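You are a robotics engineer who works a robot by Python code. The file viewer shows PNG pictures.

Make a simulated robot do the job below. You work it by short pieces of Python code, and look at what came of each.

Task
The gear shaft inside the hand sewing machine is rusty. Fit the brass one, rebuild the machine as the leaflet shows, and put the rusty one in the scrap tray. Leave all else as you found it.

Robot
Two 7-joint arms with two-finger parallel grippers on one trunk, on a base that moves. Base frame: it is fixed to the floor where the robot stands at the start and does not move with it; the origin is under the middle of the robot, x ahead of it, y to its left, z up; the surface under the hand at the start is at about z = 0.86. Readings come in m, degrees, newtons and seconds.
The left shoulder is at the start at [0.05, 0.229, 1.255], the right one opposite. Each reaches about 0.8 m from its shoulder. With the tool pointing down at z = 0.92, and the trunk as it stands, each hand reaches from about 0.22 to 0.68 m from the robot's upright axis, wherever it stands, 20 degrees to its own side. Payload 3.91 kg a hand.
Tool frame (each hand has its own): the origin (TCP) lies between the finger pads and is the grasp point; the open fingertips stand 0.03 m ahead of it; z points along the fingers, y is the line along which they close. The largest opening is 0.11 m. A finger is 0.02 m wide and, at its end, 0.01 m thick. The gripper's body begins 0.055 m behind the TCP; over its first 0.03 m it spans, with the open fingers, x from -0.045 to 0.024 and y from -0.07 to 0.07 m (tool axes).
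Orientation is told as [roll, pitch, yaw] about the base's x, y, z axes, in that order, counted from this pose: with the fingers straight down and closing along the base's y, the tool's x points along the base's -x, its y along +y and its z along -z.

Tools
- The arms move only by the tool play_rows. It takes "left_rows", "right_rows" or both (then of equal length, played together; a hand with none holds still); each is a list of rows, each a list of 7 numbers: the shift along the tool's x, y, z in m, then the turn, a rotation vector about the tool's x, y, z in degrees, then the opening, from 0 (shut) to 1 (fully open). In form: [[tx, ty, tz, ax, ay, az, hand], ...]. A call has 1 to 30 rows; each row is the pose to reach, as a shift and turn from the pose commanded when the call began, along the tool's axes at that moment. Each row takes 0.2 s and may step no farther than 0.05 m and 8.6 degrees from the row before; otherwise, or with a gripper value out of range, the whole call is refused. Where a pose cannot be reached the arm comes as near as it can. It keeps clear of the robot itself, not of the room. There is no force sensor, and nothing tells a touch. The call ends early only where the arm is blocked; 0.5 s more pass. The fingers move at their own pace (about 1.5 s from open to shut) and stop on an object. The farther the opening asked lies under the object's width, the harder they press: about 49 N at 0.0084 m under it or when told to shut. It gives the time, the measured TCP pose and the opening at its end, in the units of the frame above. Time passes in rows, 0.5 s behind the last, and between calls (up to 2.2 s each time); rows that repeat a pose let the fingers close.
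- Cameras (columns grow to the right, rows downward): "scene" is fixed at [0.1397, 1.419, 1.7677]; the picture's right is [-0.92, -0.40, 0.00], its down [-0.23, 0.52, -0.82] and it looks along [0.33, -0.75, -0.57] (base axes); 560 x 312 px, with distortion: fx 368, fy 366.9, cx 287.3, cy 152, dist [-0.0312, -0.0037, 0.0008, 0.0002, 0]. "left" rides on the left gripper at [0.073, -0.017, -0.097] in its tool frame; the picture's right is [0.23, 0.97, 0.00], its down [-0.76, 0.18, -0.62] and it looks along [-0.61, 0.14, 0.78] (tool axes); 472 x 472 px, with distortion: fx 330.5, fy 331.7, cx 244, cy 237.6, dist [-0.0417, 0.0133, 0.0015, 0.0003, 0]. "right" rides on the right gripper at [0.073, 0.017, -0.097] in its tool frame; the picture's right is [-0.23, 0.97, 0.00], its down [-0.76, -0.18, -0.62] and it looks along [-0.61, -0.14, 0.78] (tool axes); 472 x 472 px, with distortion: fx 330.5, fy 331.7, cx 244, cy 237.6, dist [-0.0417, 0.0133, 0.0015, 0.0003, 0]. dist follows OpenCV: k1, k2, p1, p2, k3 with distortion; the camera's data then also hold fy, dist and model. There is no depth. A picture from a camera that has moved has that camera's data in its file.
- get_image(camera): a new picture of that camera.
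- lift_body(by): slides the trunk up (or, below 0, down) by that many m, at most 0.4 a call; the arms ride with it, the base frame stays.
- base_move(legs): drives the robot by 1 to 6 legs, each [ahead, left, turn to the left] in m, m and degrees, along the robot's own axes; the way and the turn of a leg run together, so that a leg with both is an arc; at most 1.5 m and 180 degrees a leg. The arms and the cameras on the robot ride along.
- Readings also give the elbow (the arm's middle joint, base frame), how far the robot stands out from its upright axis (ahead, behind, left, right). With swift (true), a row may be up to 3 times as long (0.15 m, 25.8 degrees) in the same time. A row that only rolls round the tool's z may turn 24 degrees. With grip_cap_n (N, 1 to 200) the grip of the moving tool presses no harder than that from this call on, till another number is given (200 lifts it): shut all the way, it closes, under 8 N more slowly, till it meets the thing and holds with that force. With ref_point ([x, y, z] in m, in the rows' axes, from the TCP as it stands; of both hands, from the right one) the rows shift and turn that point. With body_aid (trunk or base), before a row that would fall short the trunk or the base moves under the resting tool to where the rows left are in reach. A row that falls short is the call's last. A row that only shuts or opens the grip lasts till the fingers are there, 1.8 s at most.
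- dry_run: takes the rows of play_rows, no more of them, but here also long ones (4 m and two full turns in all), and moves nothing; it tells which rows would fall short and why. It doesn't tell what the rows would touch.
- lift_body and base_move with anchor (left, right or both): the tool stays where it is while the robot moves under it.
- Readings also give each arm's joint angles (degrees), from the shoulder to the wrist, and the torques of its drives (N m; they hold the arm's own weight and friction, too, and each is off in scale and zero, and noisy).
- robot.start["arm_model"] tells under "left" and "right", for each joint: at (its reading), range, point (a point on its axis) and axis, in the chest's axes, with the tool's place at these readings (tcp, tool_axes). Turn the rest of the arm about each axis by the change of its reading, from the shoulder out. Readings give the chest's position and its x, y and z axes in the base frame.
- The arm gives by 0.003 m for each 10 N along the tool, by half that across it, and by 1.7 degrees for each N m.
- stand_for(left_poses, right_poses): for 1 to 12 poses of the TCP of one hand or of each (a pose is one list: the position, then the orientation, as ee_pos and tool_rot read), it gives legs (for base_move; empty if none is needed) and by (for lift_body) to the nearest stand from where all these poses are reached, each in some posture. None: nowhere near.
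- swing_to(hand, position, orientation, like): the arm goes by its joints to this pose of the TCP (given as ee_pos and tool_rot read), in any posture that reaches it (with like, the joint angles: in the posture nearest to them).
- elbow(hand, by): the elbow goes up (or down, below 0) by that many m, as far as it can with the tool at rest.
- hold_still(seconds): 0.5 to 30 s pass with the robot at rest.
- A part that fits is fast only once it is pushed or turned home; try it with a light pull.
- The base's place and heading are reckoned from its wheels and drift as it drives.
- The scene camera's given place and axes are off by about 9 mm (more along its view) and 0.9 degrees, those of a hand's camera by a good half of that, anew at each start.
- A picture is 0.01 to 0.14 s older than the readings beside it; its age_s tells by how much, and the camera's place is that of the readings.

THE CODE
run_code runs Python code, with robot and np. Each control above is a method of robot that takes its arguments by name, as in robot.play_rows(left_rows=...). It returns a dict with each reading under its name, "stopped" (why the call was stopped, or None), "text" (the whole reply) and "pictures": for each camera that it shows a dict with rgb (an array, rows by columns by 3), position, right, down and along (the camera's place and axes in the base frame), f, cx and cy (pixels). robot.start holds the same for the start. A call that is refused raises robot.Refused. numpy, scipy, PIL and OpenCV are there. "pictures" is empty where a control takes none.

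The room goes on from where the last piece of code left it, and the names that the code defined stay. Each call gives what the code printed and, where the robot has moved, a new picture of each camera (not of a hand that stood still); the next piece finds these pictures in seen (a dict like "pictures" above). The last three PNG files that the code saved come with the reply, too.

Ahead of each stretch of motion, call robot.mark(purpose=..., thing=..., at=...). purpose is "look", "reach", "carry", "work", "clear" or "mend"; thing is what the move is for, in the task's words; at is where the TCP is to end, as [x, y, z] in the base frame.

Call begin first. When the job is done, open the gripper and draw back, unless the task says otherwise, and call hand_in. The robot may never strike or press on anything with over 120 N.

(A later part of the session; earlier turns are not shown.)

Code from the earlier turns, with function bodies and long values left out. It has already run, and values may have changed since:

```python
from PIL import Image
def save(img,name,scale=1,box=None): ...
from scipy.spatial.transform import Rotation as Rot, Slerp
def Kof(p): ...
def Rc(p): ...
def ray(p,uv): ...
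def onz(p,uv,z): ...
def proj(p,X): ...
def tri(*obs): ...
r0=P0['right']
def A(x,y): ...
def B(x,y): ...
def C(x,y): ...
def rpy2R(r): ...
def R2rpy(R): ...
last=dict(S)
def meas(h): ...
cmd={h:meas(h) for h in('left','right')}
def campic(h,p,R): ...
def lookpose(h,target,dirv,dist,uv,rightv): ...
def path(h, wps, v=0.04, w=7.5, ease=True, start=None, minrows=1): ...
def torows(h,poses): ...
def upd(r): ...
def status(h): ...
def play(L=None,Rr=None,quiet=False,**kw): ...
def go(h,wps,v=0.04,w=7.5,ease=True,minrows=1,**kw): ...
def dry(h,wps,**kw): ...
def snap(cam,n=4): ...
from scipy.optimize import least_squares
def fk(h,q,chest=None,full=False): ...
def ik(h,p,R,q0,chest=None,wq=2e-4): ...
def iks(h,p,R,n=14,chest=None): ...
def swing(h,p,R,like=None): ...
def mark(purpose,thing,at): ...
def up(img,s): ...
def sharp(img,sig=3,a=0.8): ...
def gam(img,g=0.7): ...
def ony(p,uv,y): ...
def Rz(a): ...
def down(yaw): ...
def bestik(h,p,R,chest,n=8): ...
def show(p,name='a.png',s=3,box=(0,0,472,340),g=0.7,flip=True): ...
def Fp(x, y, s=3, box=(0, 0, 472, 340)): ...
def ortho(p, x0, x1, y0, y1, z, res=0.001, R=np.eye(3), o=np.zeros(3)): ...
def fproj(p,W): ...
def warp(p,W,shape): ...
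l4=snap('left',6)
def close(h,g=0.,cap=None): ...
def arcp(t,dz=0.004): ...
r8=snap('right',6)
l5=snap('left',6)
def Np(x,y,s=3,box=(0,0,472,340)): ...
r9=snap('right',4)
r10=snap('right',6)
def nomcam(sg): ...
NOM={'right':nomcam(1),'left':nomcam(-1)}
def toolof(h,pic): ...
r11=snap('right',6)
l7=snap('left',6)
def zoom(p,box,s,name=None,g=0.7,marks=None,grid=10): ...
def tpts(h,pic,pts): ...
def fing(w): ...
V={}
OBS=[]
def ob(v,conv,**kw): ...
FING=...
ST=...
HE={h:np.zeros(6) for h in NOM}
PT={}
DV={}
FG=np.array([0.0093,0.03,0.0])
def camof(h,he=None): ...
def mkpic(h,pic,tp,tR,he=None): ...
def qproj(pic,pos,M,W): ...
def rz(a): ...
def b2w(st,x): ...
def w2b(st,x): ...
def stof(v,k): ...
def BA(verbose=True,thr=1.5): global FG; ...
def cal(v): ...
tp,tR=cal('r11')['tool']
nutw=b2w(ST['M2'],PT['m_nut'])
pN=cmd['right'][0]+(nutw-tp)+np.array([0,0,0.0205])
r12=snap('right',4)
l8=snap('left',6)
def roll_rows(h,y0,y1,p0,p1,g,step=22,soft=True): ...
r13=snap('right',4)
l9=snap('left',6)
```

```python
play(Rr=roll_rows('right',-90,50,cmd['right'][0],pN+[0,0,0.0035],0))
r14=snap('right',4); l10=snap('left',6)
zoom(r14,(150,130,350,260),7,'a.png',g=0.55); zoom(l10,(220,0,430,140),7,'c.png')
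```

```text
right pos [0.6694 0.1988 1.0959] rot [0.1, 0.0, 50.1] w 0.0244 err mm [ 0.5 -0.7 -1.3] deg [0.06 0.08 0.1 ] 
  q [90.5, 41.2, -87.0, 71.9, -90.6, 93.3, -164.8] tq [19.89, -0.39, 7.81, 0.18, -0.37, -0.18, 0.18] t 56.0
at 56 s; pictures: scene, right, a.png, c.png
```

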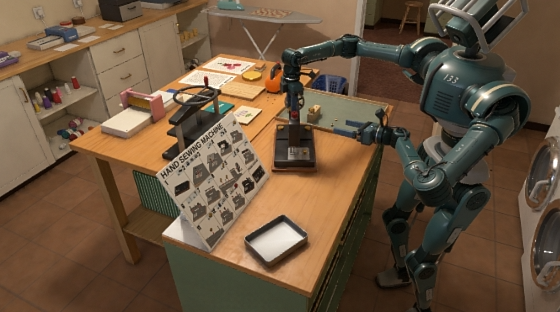

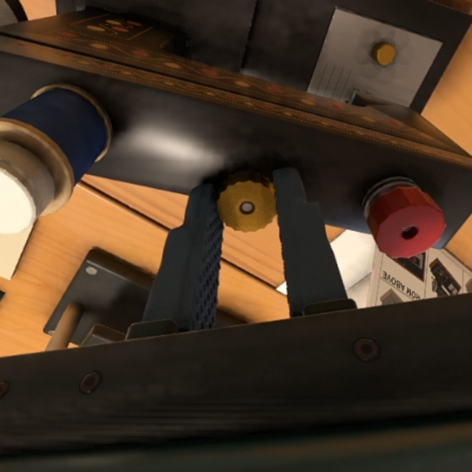

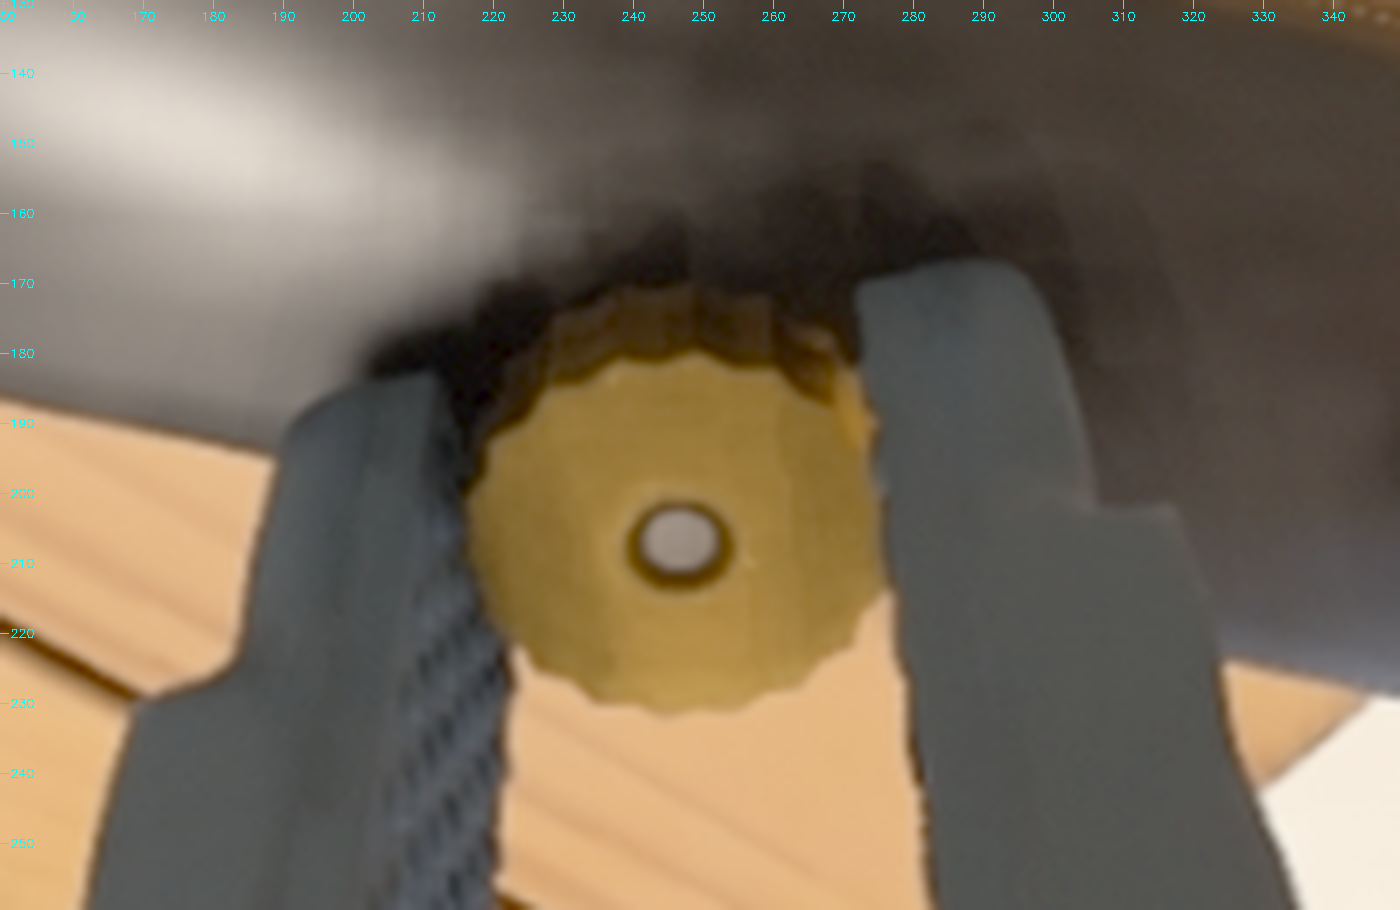

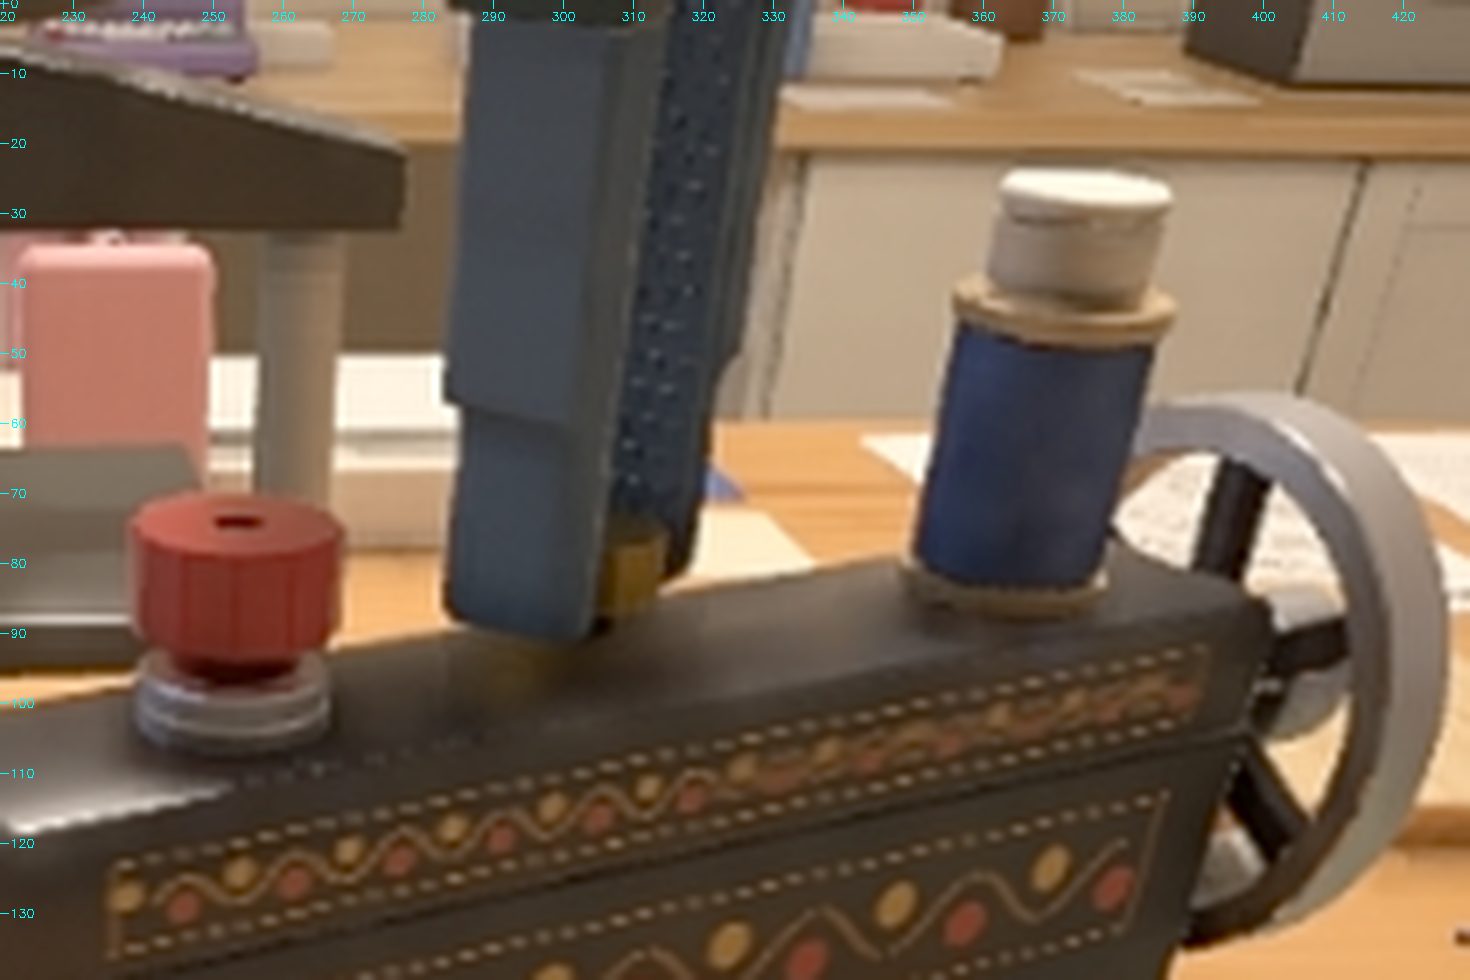

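```python
def regrip_stroke(z0,z1,ya=50,yb=-276,pc=None):
    pc=pN if pc is None else pc
    a=pc+[0,0,z0]
    mark('work','thumb nut',pc+[0,0,z1])
    play(Rr=[(a,cmd['right'][1],0.22)],quiet=True)
    close_rows=[(a,cmd['right'][1],0.33)]
    play(Rr=close_rows,quiet=True)
    play(Rr=roll_rows('right',ya,yb,a,a,0.33,step=23),quiet=True)
    close('right',0)
    play(Rr=roll_rows('right',yb,ya,a,pc+[0,0,z1],0,step=23))
def stroke(z0,z1,ya=50,yb=-276,pc=None):
    pc=pN if pc is None else pc
    a=pc+[0,0,z0]; R=cmd['right'][1]
    mark('work','thumb nut',pc+[0,0,z1])
    play(Rr=[(a,R,0.33),(a,R,0.33)]+roll_rows('right',ya,yb,a,a,0.33,step=23),quiet=True)
    close('right',0)
    play(Rr=roll_rows('right',yb,ya,a,pc+[0,0,z1],0,step=23))
stroke(0.001,0.0045)
r15=snap('right',4); l11=snap('left',6)
zoom(r15,(150,130,350,260),7,'a.png',g=0.55); zoom(l11,(220,0,430,140),7,'c.png')
```

```text
right pos [0.6685 0.2011 1.0953] rot [-0.1, 0.0, 83.9] w 0.0246 err mm [-0.4  1.6  0.6] deg [-0.01 -0.1  -0.1 ] 
  q [90.8, 41.0, -87.6, 71.6, -90.4, 92.9, 161.3] tq [14.86, -0.16, 5.31, -0.13, 0.03, 0.41, 0.05] t 60.6
right pos [0.6685 0.2001 1.0958] rot [0.0, -0.2, 50.0] w 0.0246 err mm [-0.4  0.6 -2.4] deg [ 0.15 -0.13  0.  ] 
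  q [90.3, 41.2, -87.3, 71.9, -90.8, 92.6, -164.9] tq [17.0, -0.04, 6.2, 0.57, 0.17, 0.53, 0.09] t 64.2
at 64 s; pictures: scene, a.png, c.png
```

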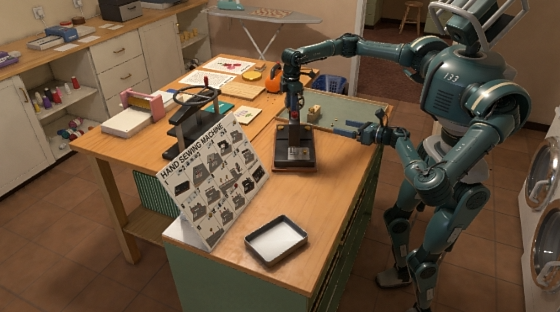

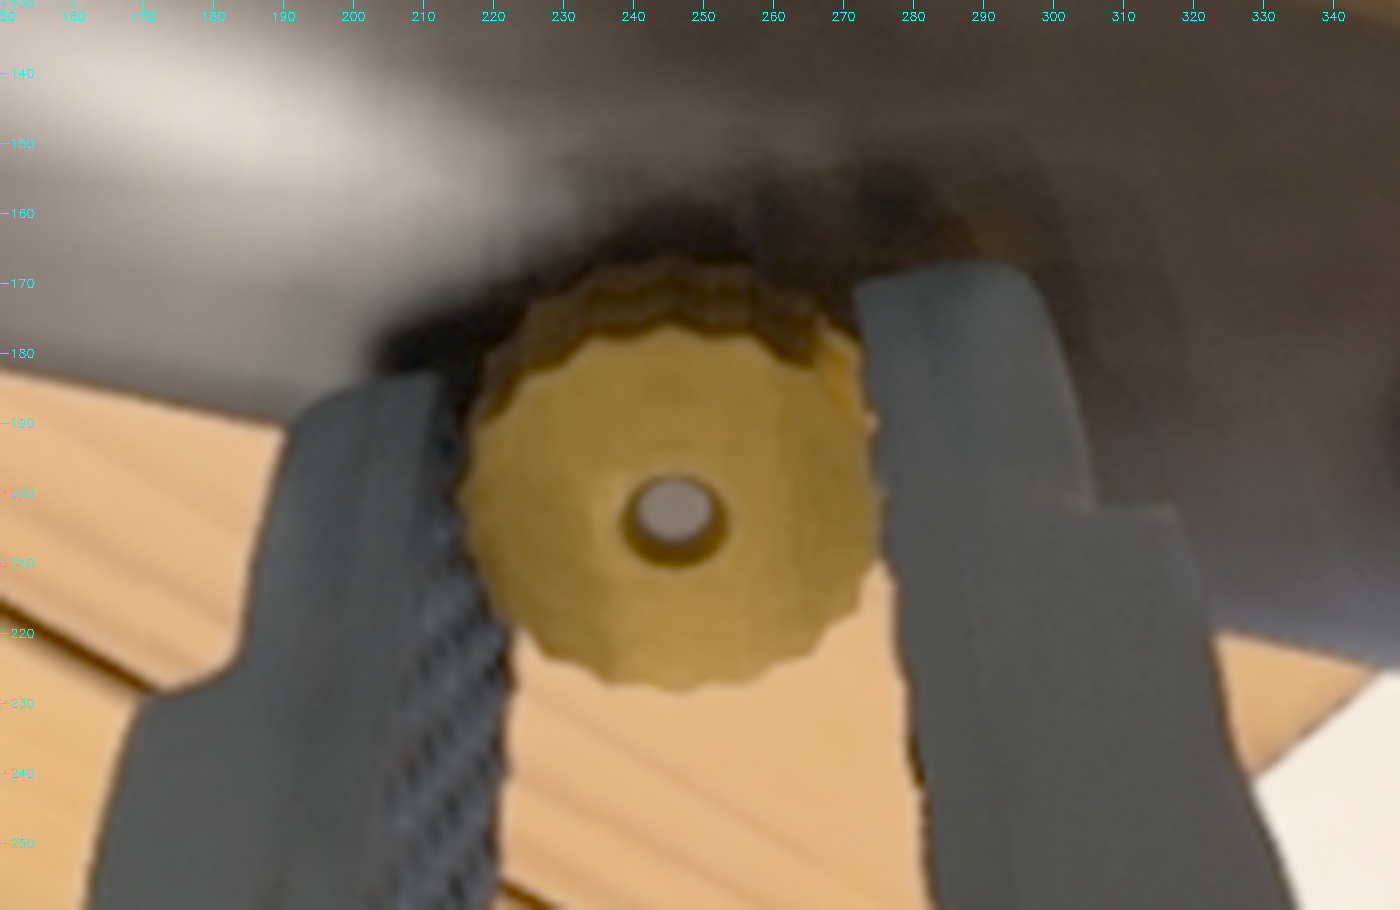

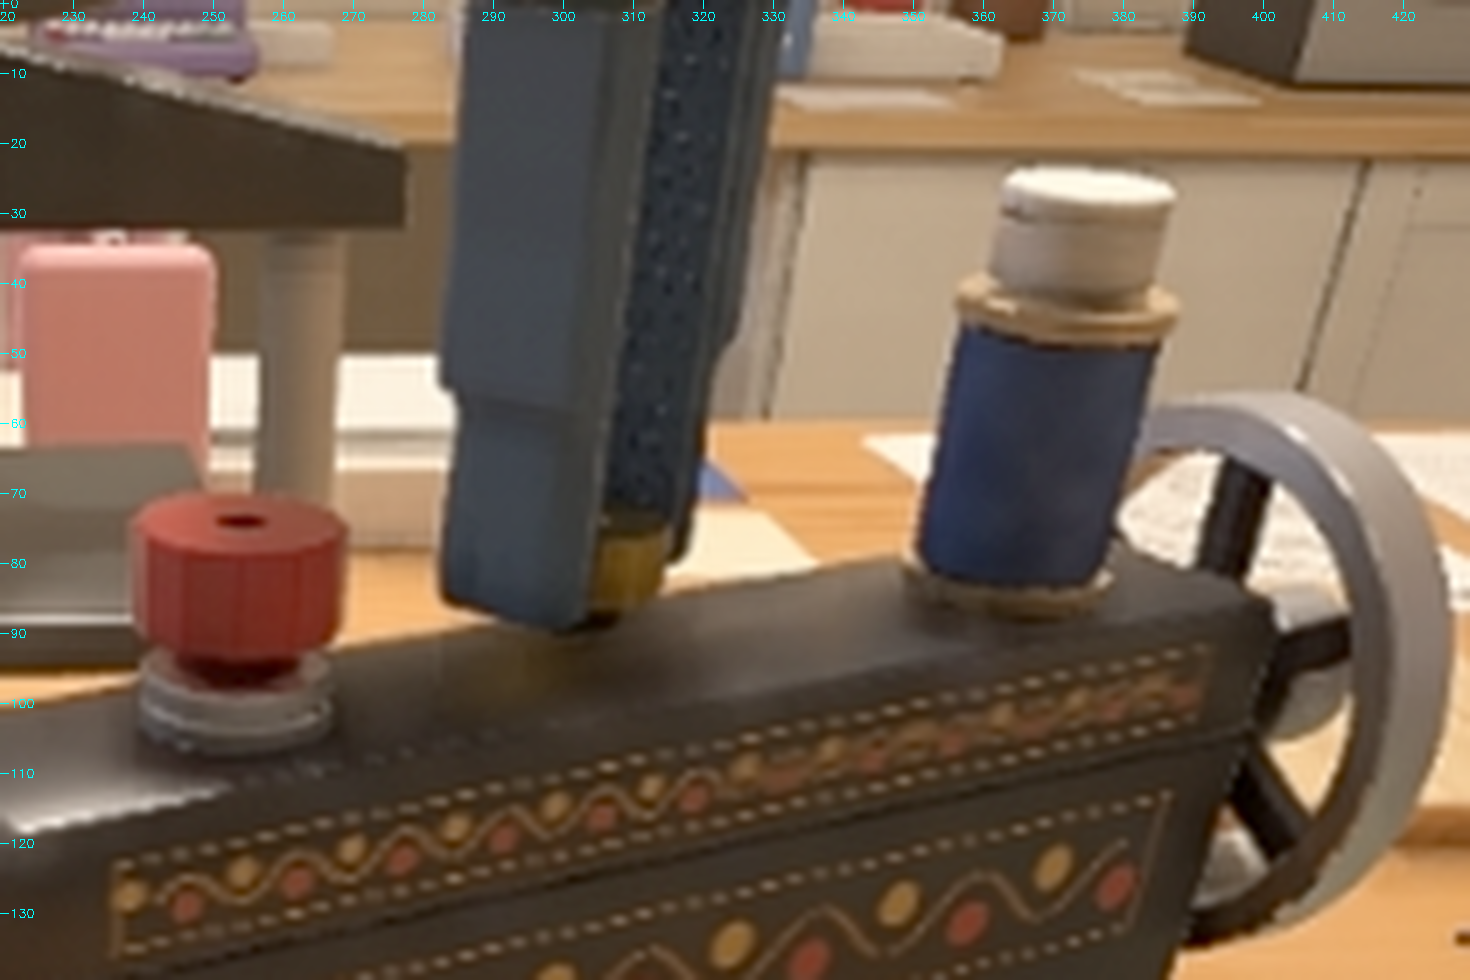

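```python
mark('work','thumb nut',pN+[0,0,0.0075])
go('right',[(pN+[0,0,0.0075],None,0)])
r16=snap('right',4); l12=snap('left',6)
Image.fromarray(np.hstack([zoom(r16,(190,140,310,260),7,g=0.55),zoom(l12,(260,0,360,120),7)])).save('a.png')
```

```text
right pos [0.6685 0.2001 1.0958] rot [0.0, -0.2, 50.0] w 0.0246 err mm [-0.4  0.6 -5.4] deg [ 0.15 -0.13  0.  ] 
  q [90.4, 41.2, -87.3, 71.9, -90.8, 92.7, -164.8] tq [19.27, 0.49, 7.47, 1.01, 0.3, 0.64, 0.19] t 64.6
at 65 s; pictures: scene, a.png
```

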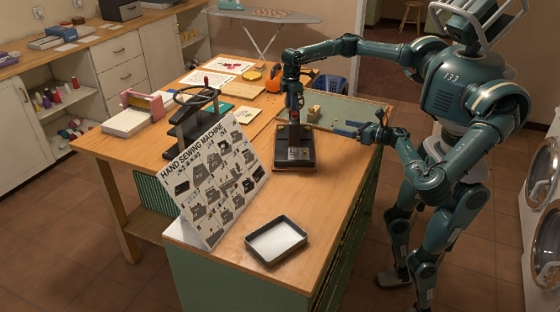

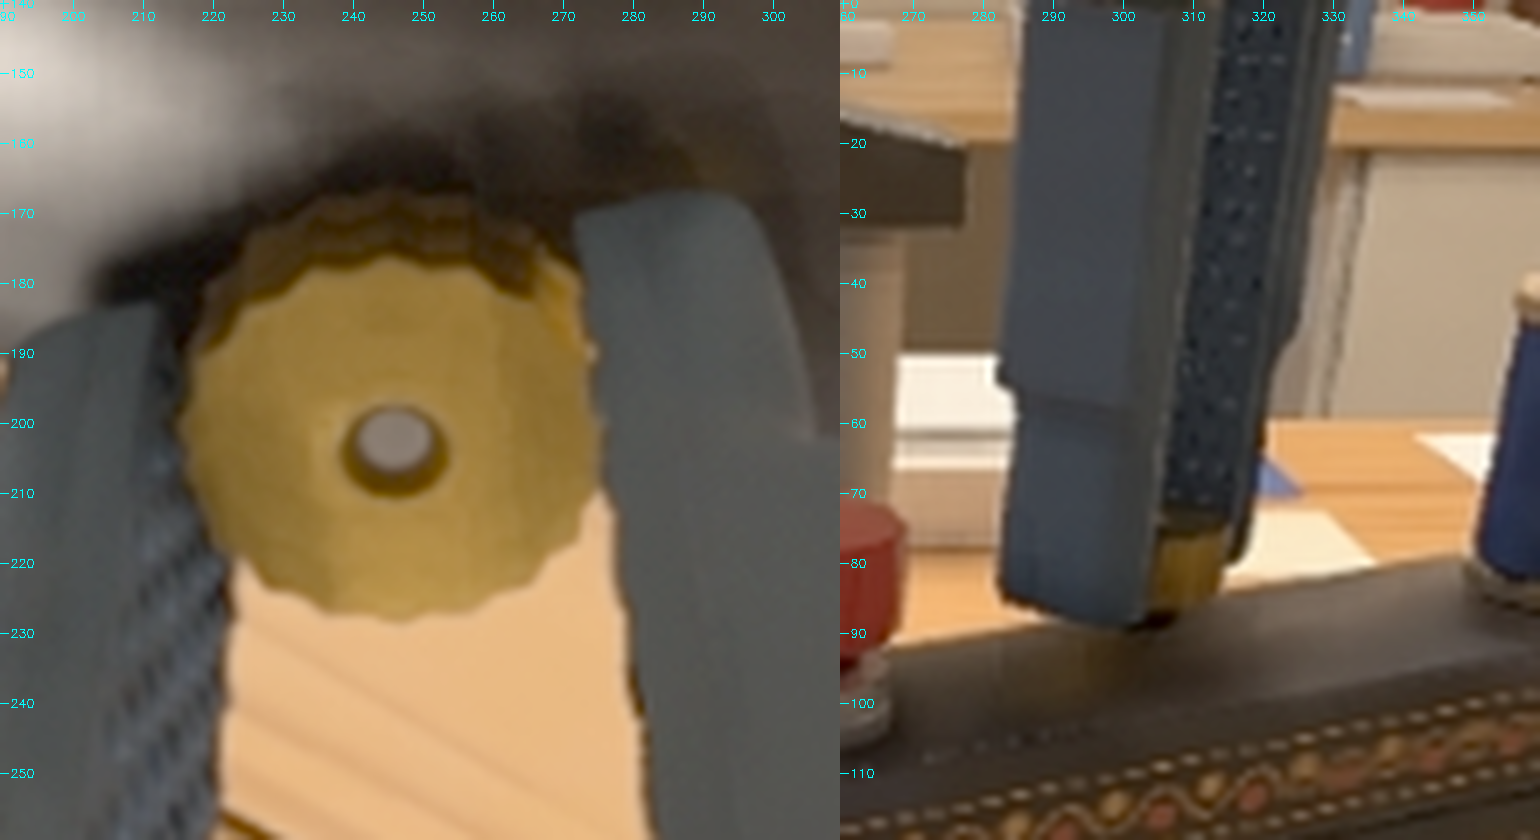

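```python
stroke(0.001,0.007)
r17=snap('right',4); l13=snap('left',6)
Image.fromarray(np.hstack([zoom(r17,(190,140,310,260),7,g=0.55),zoom(l13,(260,0,360,120),7)])).save('a.png')
```

```text
right pos [0.6683 0.1991 1.0944] rot [-0.3, -0.1, 83.9] w 0.0243 err mm [-0.6 -0.4 -0.3] deg [ 0.07 -0.31 -0.1 ] 
  q [87.4, 41.1, -83.7, 72.1, -93.5, 93.6, 161.5] tq [15.53, 0.26, 5.72, 1.1, 0.1, 0.02, 0.08] t 69.4
right pos [0.6701 0.1994 1.0944] rot [0.0, 0.2, 50.0] w 0.0242 err mm [ 1.2 -0.1 -6.3] deg [-0.15  0.13  0.  ] 
  q [87.8, 40.9, -84.1, 71.7, -93.0, 93.9, -164.8] tq [22.28, -1.04, 9.17, 0.68, -0.22, -0.36, 0.17] t 73.0
at 73 s; pictures: scene, a.png
```

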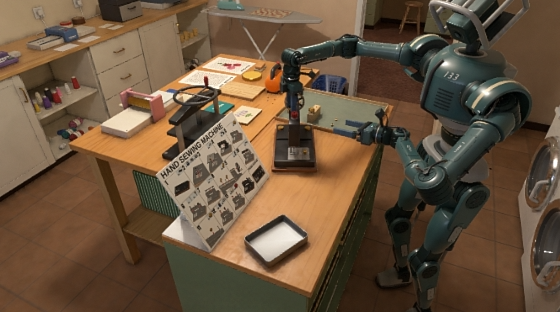

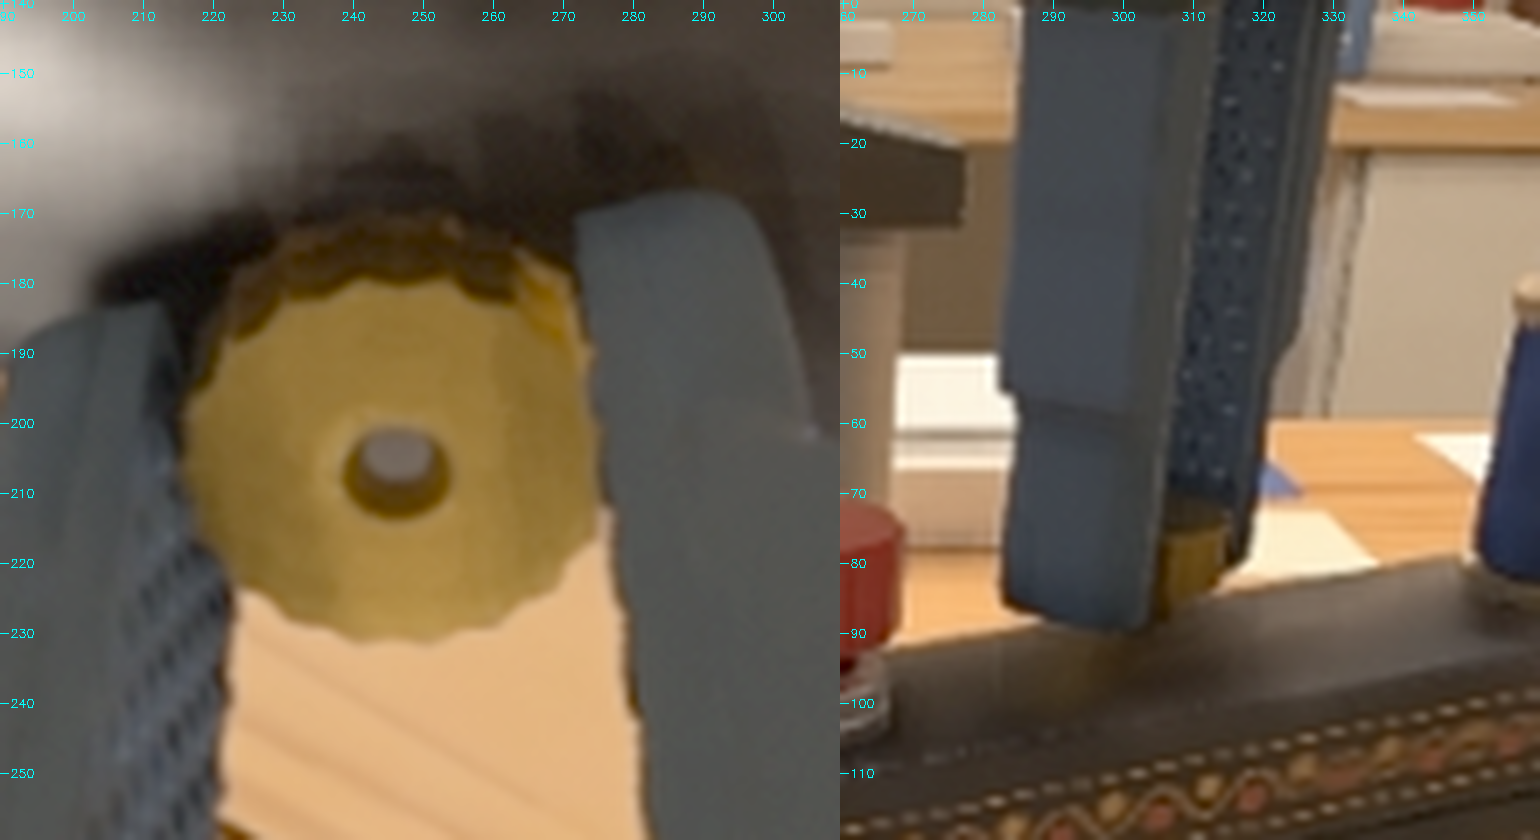

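```python
nstroke=3
for i in range(2):
    z0=0.0022+0.0009*i
    stroke(z0,z0+0.0055); nstroke+=1
    if last['right_joint torques'][0]<17.3: break
r18=snap('right',4); l14=snap('left',6)
Image.fromarray(np.hstack([zoom(r18,(190,140,310,260),7,g=0.55),zoom(l14,(260,0,360,120),7)])).save('a.png'); print(nstroke)
```

```text
right pos [0.6682 0.199  1.0953] rot [0.1, 0.2, 83.8] w 0.0243 err mm [-0.7 -0.5 -0.6] deg [-0.19  0.12 -0.2 ] 
  q [81.7, 40.0, -73.5, 71.7, -99.7, 98.5, 160.9] tq [15.86, 1.02, 5.73, 0.97, -0.13, -0.04, 0.11] t 77.8
right pos [0.6686 0.1996 1.0972] rot [0.0, 0.4, 50.1] w 0.024 err mm [-0.3  0.1 -4.2] deg [-0.31  0.26  0.1 ] 
  q [86.1, 40.5, -80.9, 71.4, -94.9, 95.6, -165.2] tq [21.91, -0.82, 8.8, 0.8, -0.33, -0.74, 0.06] t 81.4
right pos [0.6683 0.1996 1.0968] rot [-0.2, -0.1, 83.7] w 0.024 err mm [-0.6  0.1  0. ] deg [ 0.08 -0.21 -0.3 ] 
  q [81.3, 40.0, -72.6, 71.9, -100.2, 98.9, 160.9] tq [15.79, 0.26, 5.29, 1.4, 0.02, 0.01, 0.13] t 86.2
right pos [0.6693 0.1988 1.1029] rot [-0.3, 0.0, 49.9] w 0.024 err mm [ 0.4 -0.7  0.6] deg [-0.19 -0.23 -0.1 ] 
  q [85.8, 40.9, -80.6, 72.0, -95.3, 95.4, -164.9] tq [15.75, 0.62, 5.93, 0.59, 0.13, -0.03, 0.09] t 89.9
5
at 90 s; pictures: scene, right, a.png
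```

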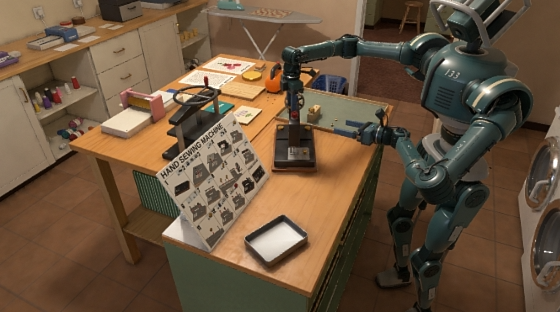

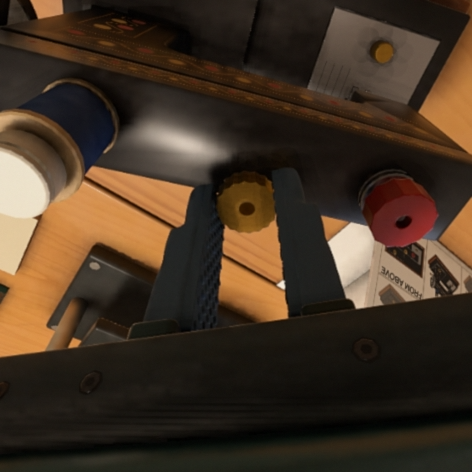

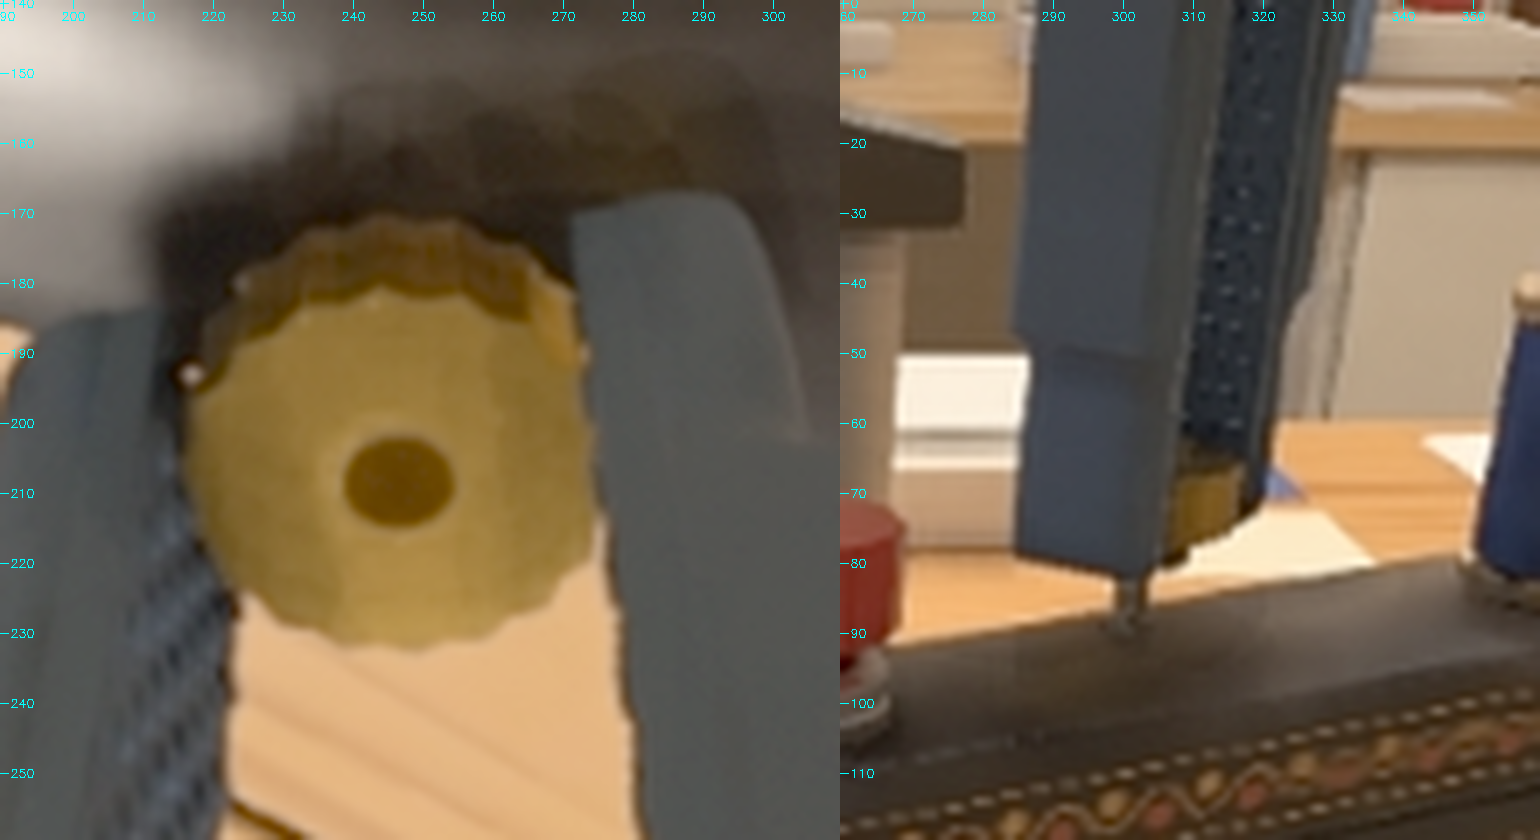

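```python
NUTP=np.array([0.52,-0.072,0.9015])
mark('carry','thumb nut',NUTP)
go('right',[(pN+[0,0,0.022],None,0,0.008),(pN+[0,0,0.035],None,0,0.015)],ease=False)
r19=snap('right',6); l15=snap('left',6)
go('right',[((0.63,0.185,1.14),down(40),0),((0.56,0.08,1.11),down(20),0),((0.52,-0.06,0.97),down(0),0),(NUTP+[0,0,0.012],down(0),0,0.025)])
r20=snap('right',4)
Image.fromarray(np.hstack([zoom(r19,(190,120,310,260),6,g=0.55),zoom(l15,(260,0,360,140),6)])).save('a.png')
```

```text
right pos [0.6689 0.1993 1.1303] rot [-0.1, -0.2, 50.0] w 0.024 err mm [-0.  -0.2  1.6] deg [ 0.09 -0.21 -0.  ] 
  q [88.4, 40.4, -79.7, 71.1, -94.2, 98.3, -165.0] tq [15.96, -0.36, 5.36, 0.88, 0.03, 0.08, 0.15] t 91.0
right pos [ 0.5192 -0.0731  0.9127] rot [0.2, 0.0, 0.0] w 0.024 err mm [-0.8 -1.1 -0.8] deg [0.2 0.  0. ] 
  q [55.5, 90.0, -92.4, 116.6, -108.6, 57.3, -113.5] tq [5.22, 5.15, 4.32, 1.38, -0.03, -0.11, 0.12] t 94.2
at 94 s; pictures: scene, right, a.png
```

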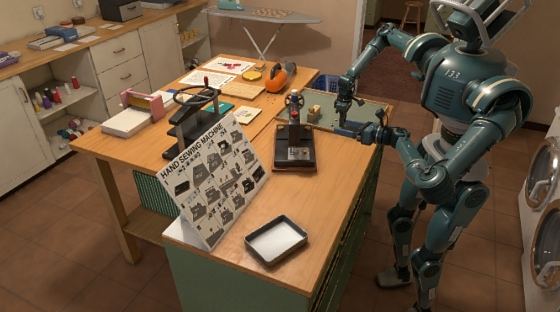

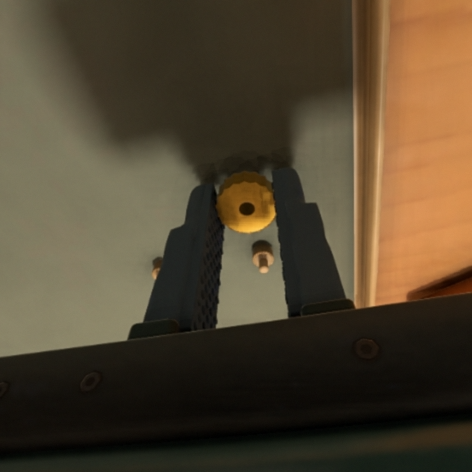

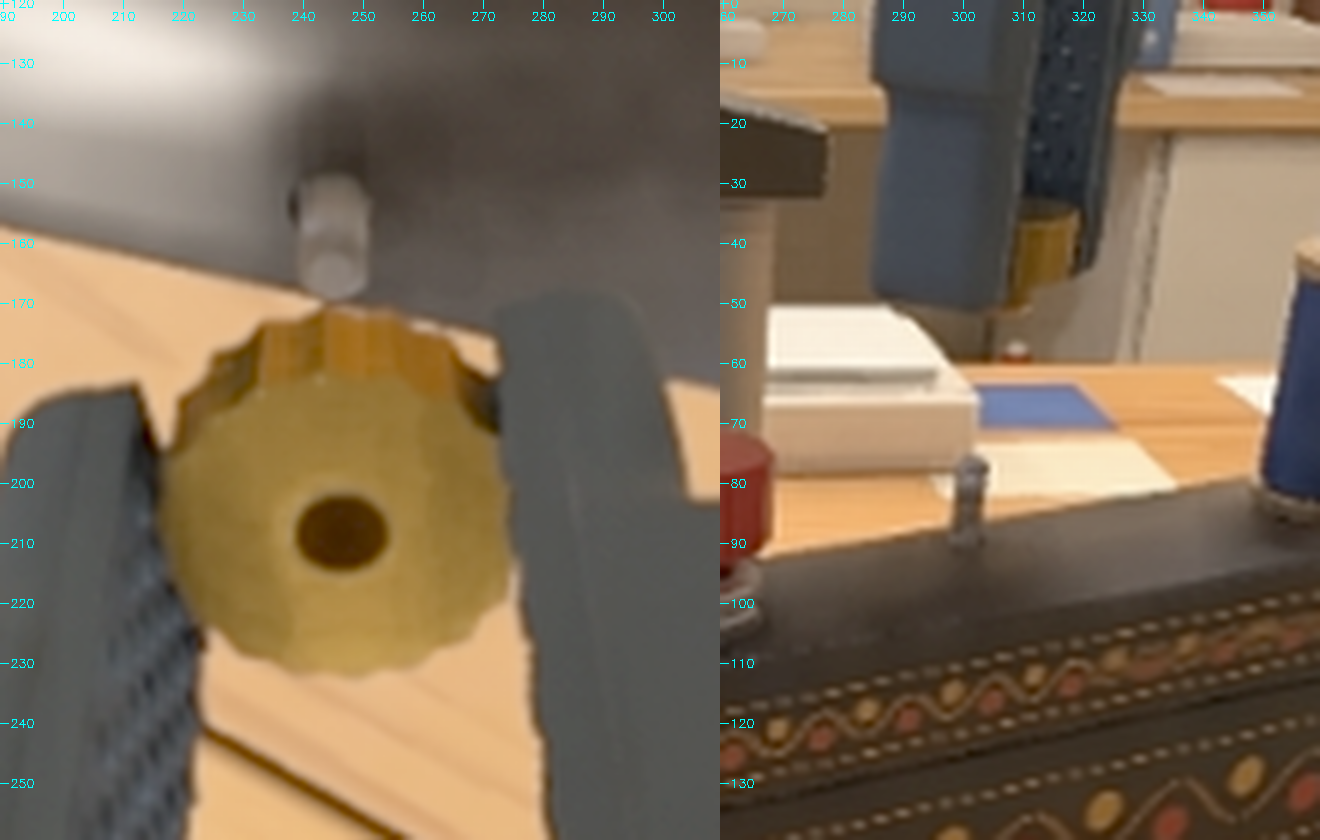

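```python
def jac(h):
    p,R,pts,ax=fk(h,last[h+'_joint angles'],None,True)
    return np.array([np.r_[np.cross(a,p-c),a] for a,c in zip(ax,pts)])
TQ={}
def tare(h='right'): TQ[h]=np.array(last[h+'_joint torques'])
def force(h='right'):
    # force that the hand exerts (N), from the change of torques since tare
    d=np.array(last[h+'_joint torques'])-TQ[h];J=jac(h);w=1/np.array([.5,.6,.35,.4,.12,.12,.06])
    A_=np.vstack([J*w[:,None],np.c_[np.zeros((3,3)),np.eye(3)/0.25]]);x=np.linalg.lstsq(A_,np.r_[d*w,0,0,0],rcond=None)[0]
    return np.round(x[:3],1),np.round(x[3:],2)
tare()
go('right',[(NUTP+[0,0,0.002],None,0,0.005),(NUTP,None,0,0.003)],ease=False);print(force())
r21=snap('right',4); zoom(r21,(150,130,350,290),6,'a.png',g=0.55)
```

```text
right pos [ 0.5192 -0.0724  0.901 ] rot [0.2, -0.1, 0.0] w 0.024 err mm [-0.8 -0.4 -0.5] deg [ 0.2 -0.1  0. ] 
  q [54.4, 88.8, -93.1, 115.2, -109.6, 55.7, -113.0] tq [5.62, 5.57, 4.0, 1.63, -0.06, -0.06, 0.16] t 95.1
(array([-0.6, -0.4,  0.7]), array([ 0.01, -0.11, -0.03]))
at 95 s; pictures: scene, right, a.png
```

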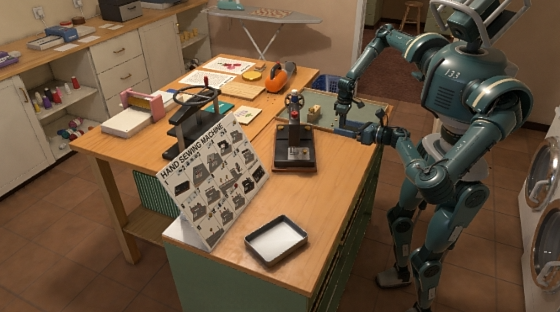

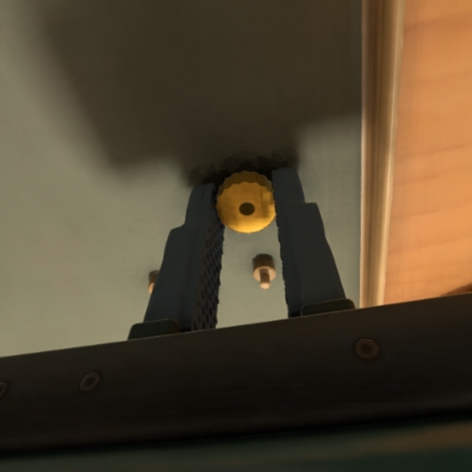

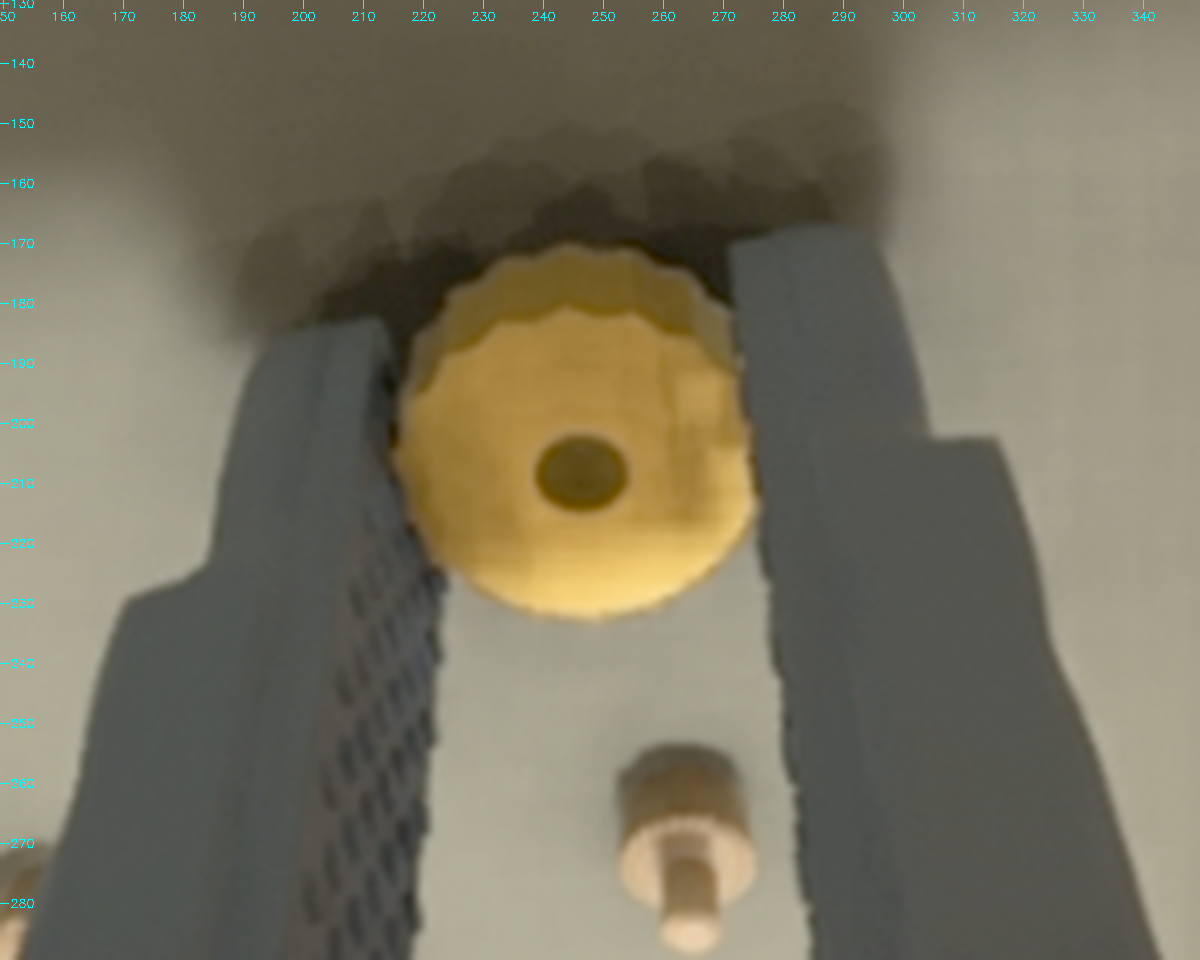

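```python
def press(h,step,nmax,thr,axis=2):
    for i in range(nmax):
        go(h,[(cmd[h][0]+np.array(step),None,None)],ease=False,quiet=True); F=force(h)[0]; print(cmd[h][0],meas(h)[0],F)
        if abs(F[axis])>thr: return True
    return False
press('right',[0,0,-0.002],4,3.0)
r21=snap('right',4); zoom(r21,(150,130,350,290),6,'a.png',g=0.55)
```

```text
[ 0.52   -0.072   0.8995] [ 0.52   -0.0732  0.8981] [-0.3 -0.2  0.3]
[ 0.52   -0.072   0.8975] [ 0.5192 -0.0727  0.8975] [-1.2 -1.2  3.2]
at 96 s; pictures: scene, right, a.png
```

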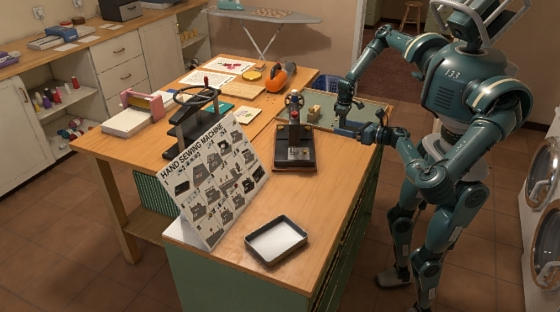

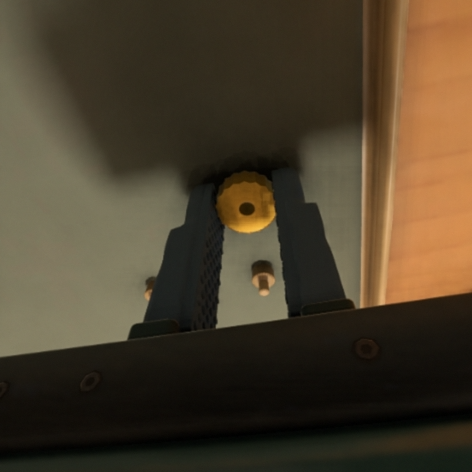

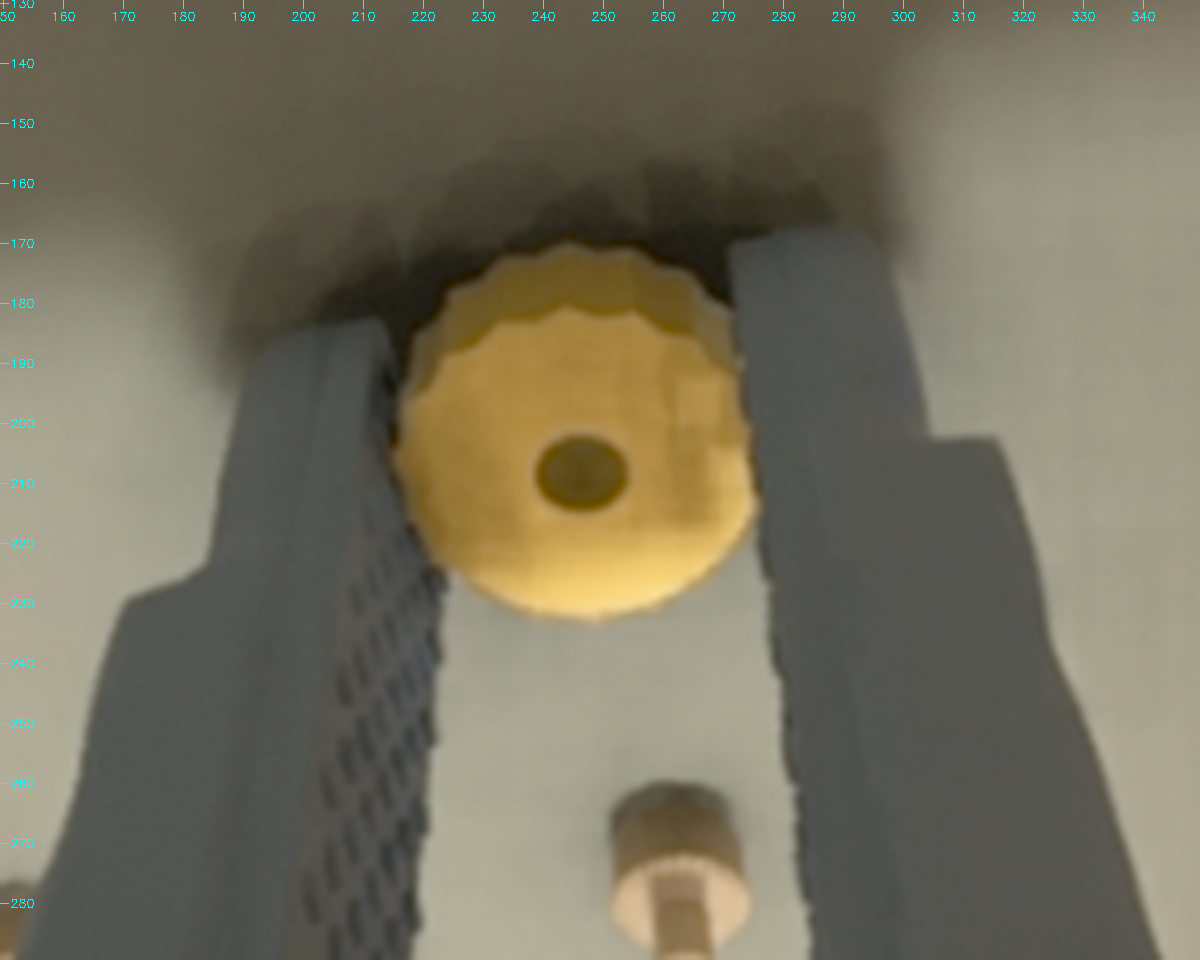

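```python
def calp(h,pic): return mkpic(h,pic,*toolof(h,pic))
c=calp('right',r21); pg1=b2w(ST['T2'],PT['t_peg1']); print(pg1,proj(c,pg1))
for z in (0.86,0.862,0.864,0.866,0.868): print(z,proj(c,[pg1[0]-0.006,pg1[1],z]))
zoom(r21,(220,240,300,320),10,'a.png',g=0.55)
print(c['tool'][0])
```

```text
[ 0.5699 -0.0731  0.8796] [[265.7094 292.782 ]]
0.86 [[261.859  257.5441]]
0.862 [[262.0109 260.097 ]]
0.864 [[262.1654 262.6956]]
0.866 [[262.3227 265.3413]]
0.868 [[262.4828 268.0351]]
[ 0.5206 -0.072   0.8974]
at 96 s; pictures: a.png
```

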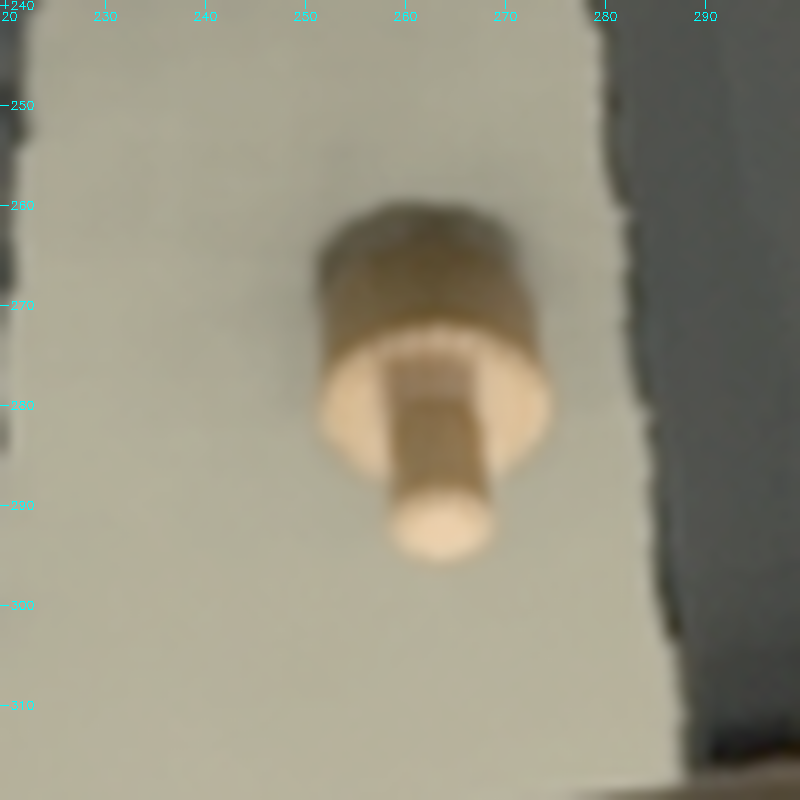

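```python
go('right',[(cmd['right'][0]+[0,0,-0.0015],None,0)]);print(force())
r22=snap('right',4); zoom(r22,(220,240,300,320),10,'a.png',g=0.55)
```

```text
right pos [ 0.5193 -0.0731  0.8974] rot [0.2, -0.1, 0.0] w 0.024 err mm [-0.7 -1.1  1.4] deg [ 0.2 -0.1  0. ] 
  q [54.0, 88.2, -93.3, 114.7, -110.0, 55.2, -112.8] tq [5.06, 4.98, 3.7, 1.14, -0.11, -0.14, 0.17] t 96.6
(array([ 0.3,  0. , -2.5]), array([-0.02, -0.05, -0.04]))
at 97 s; pictures: scene, a.png
```

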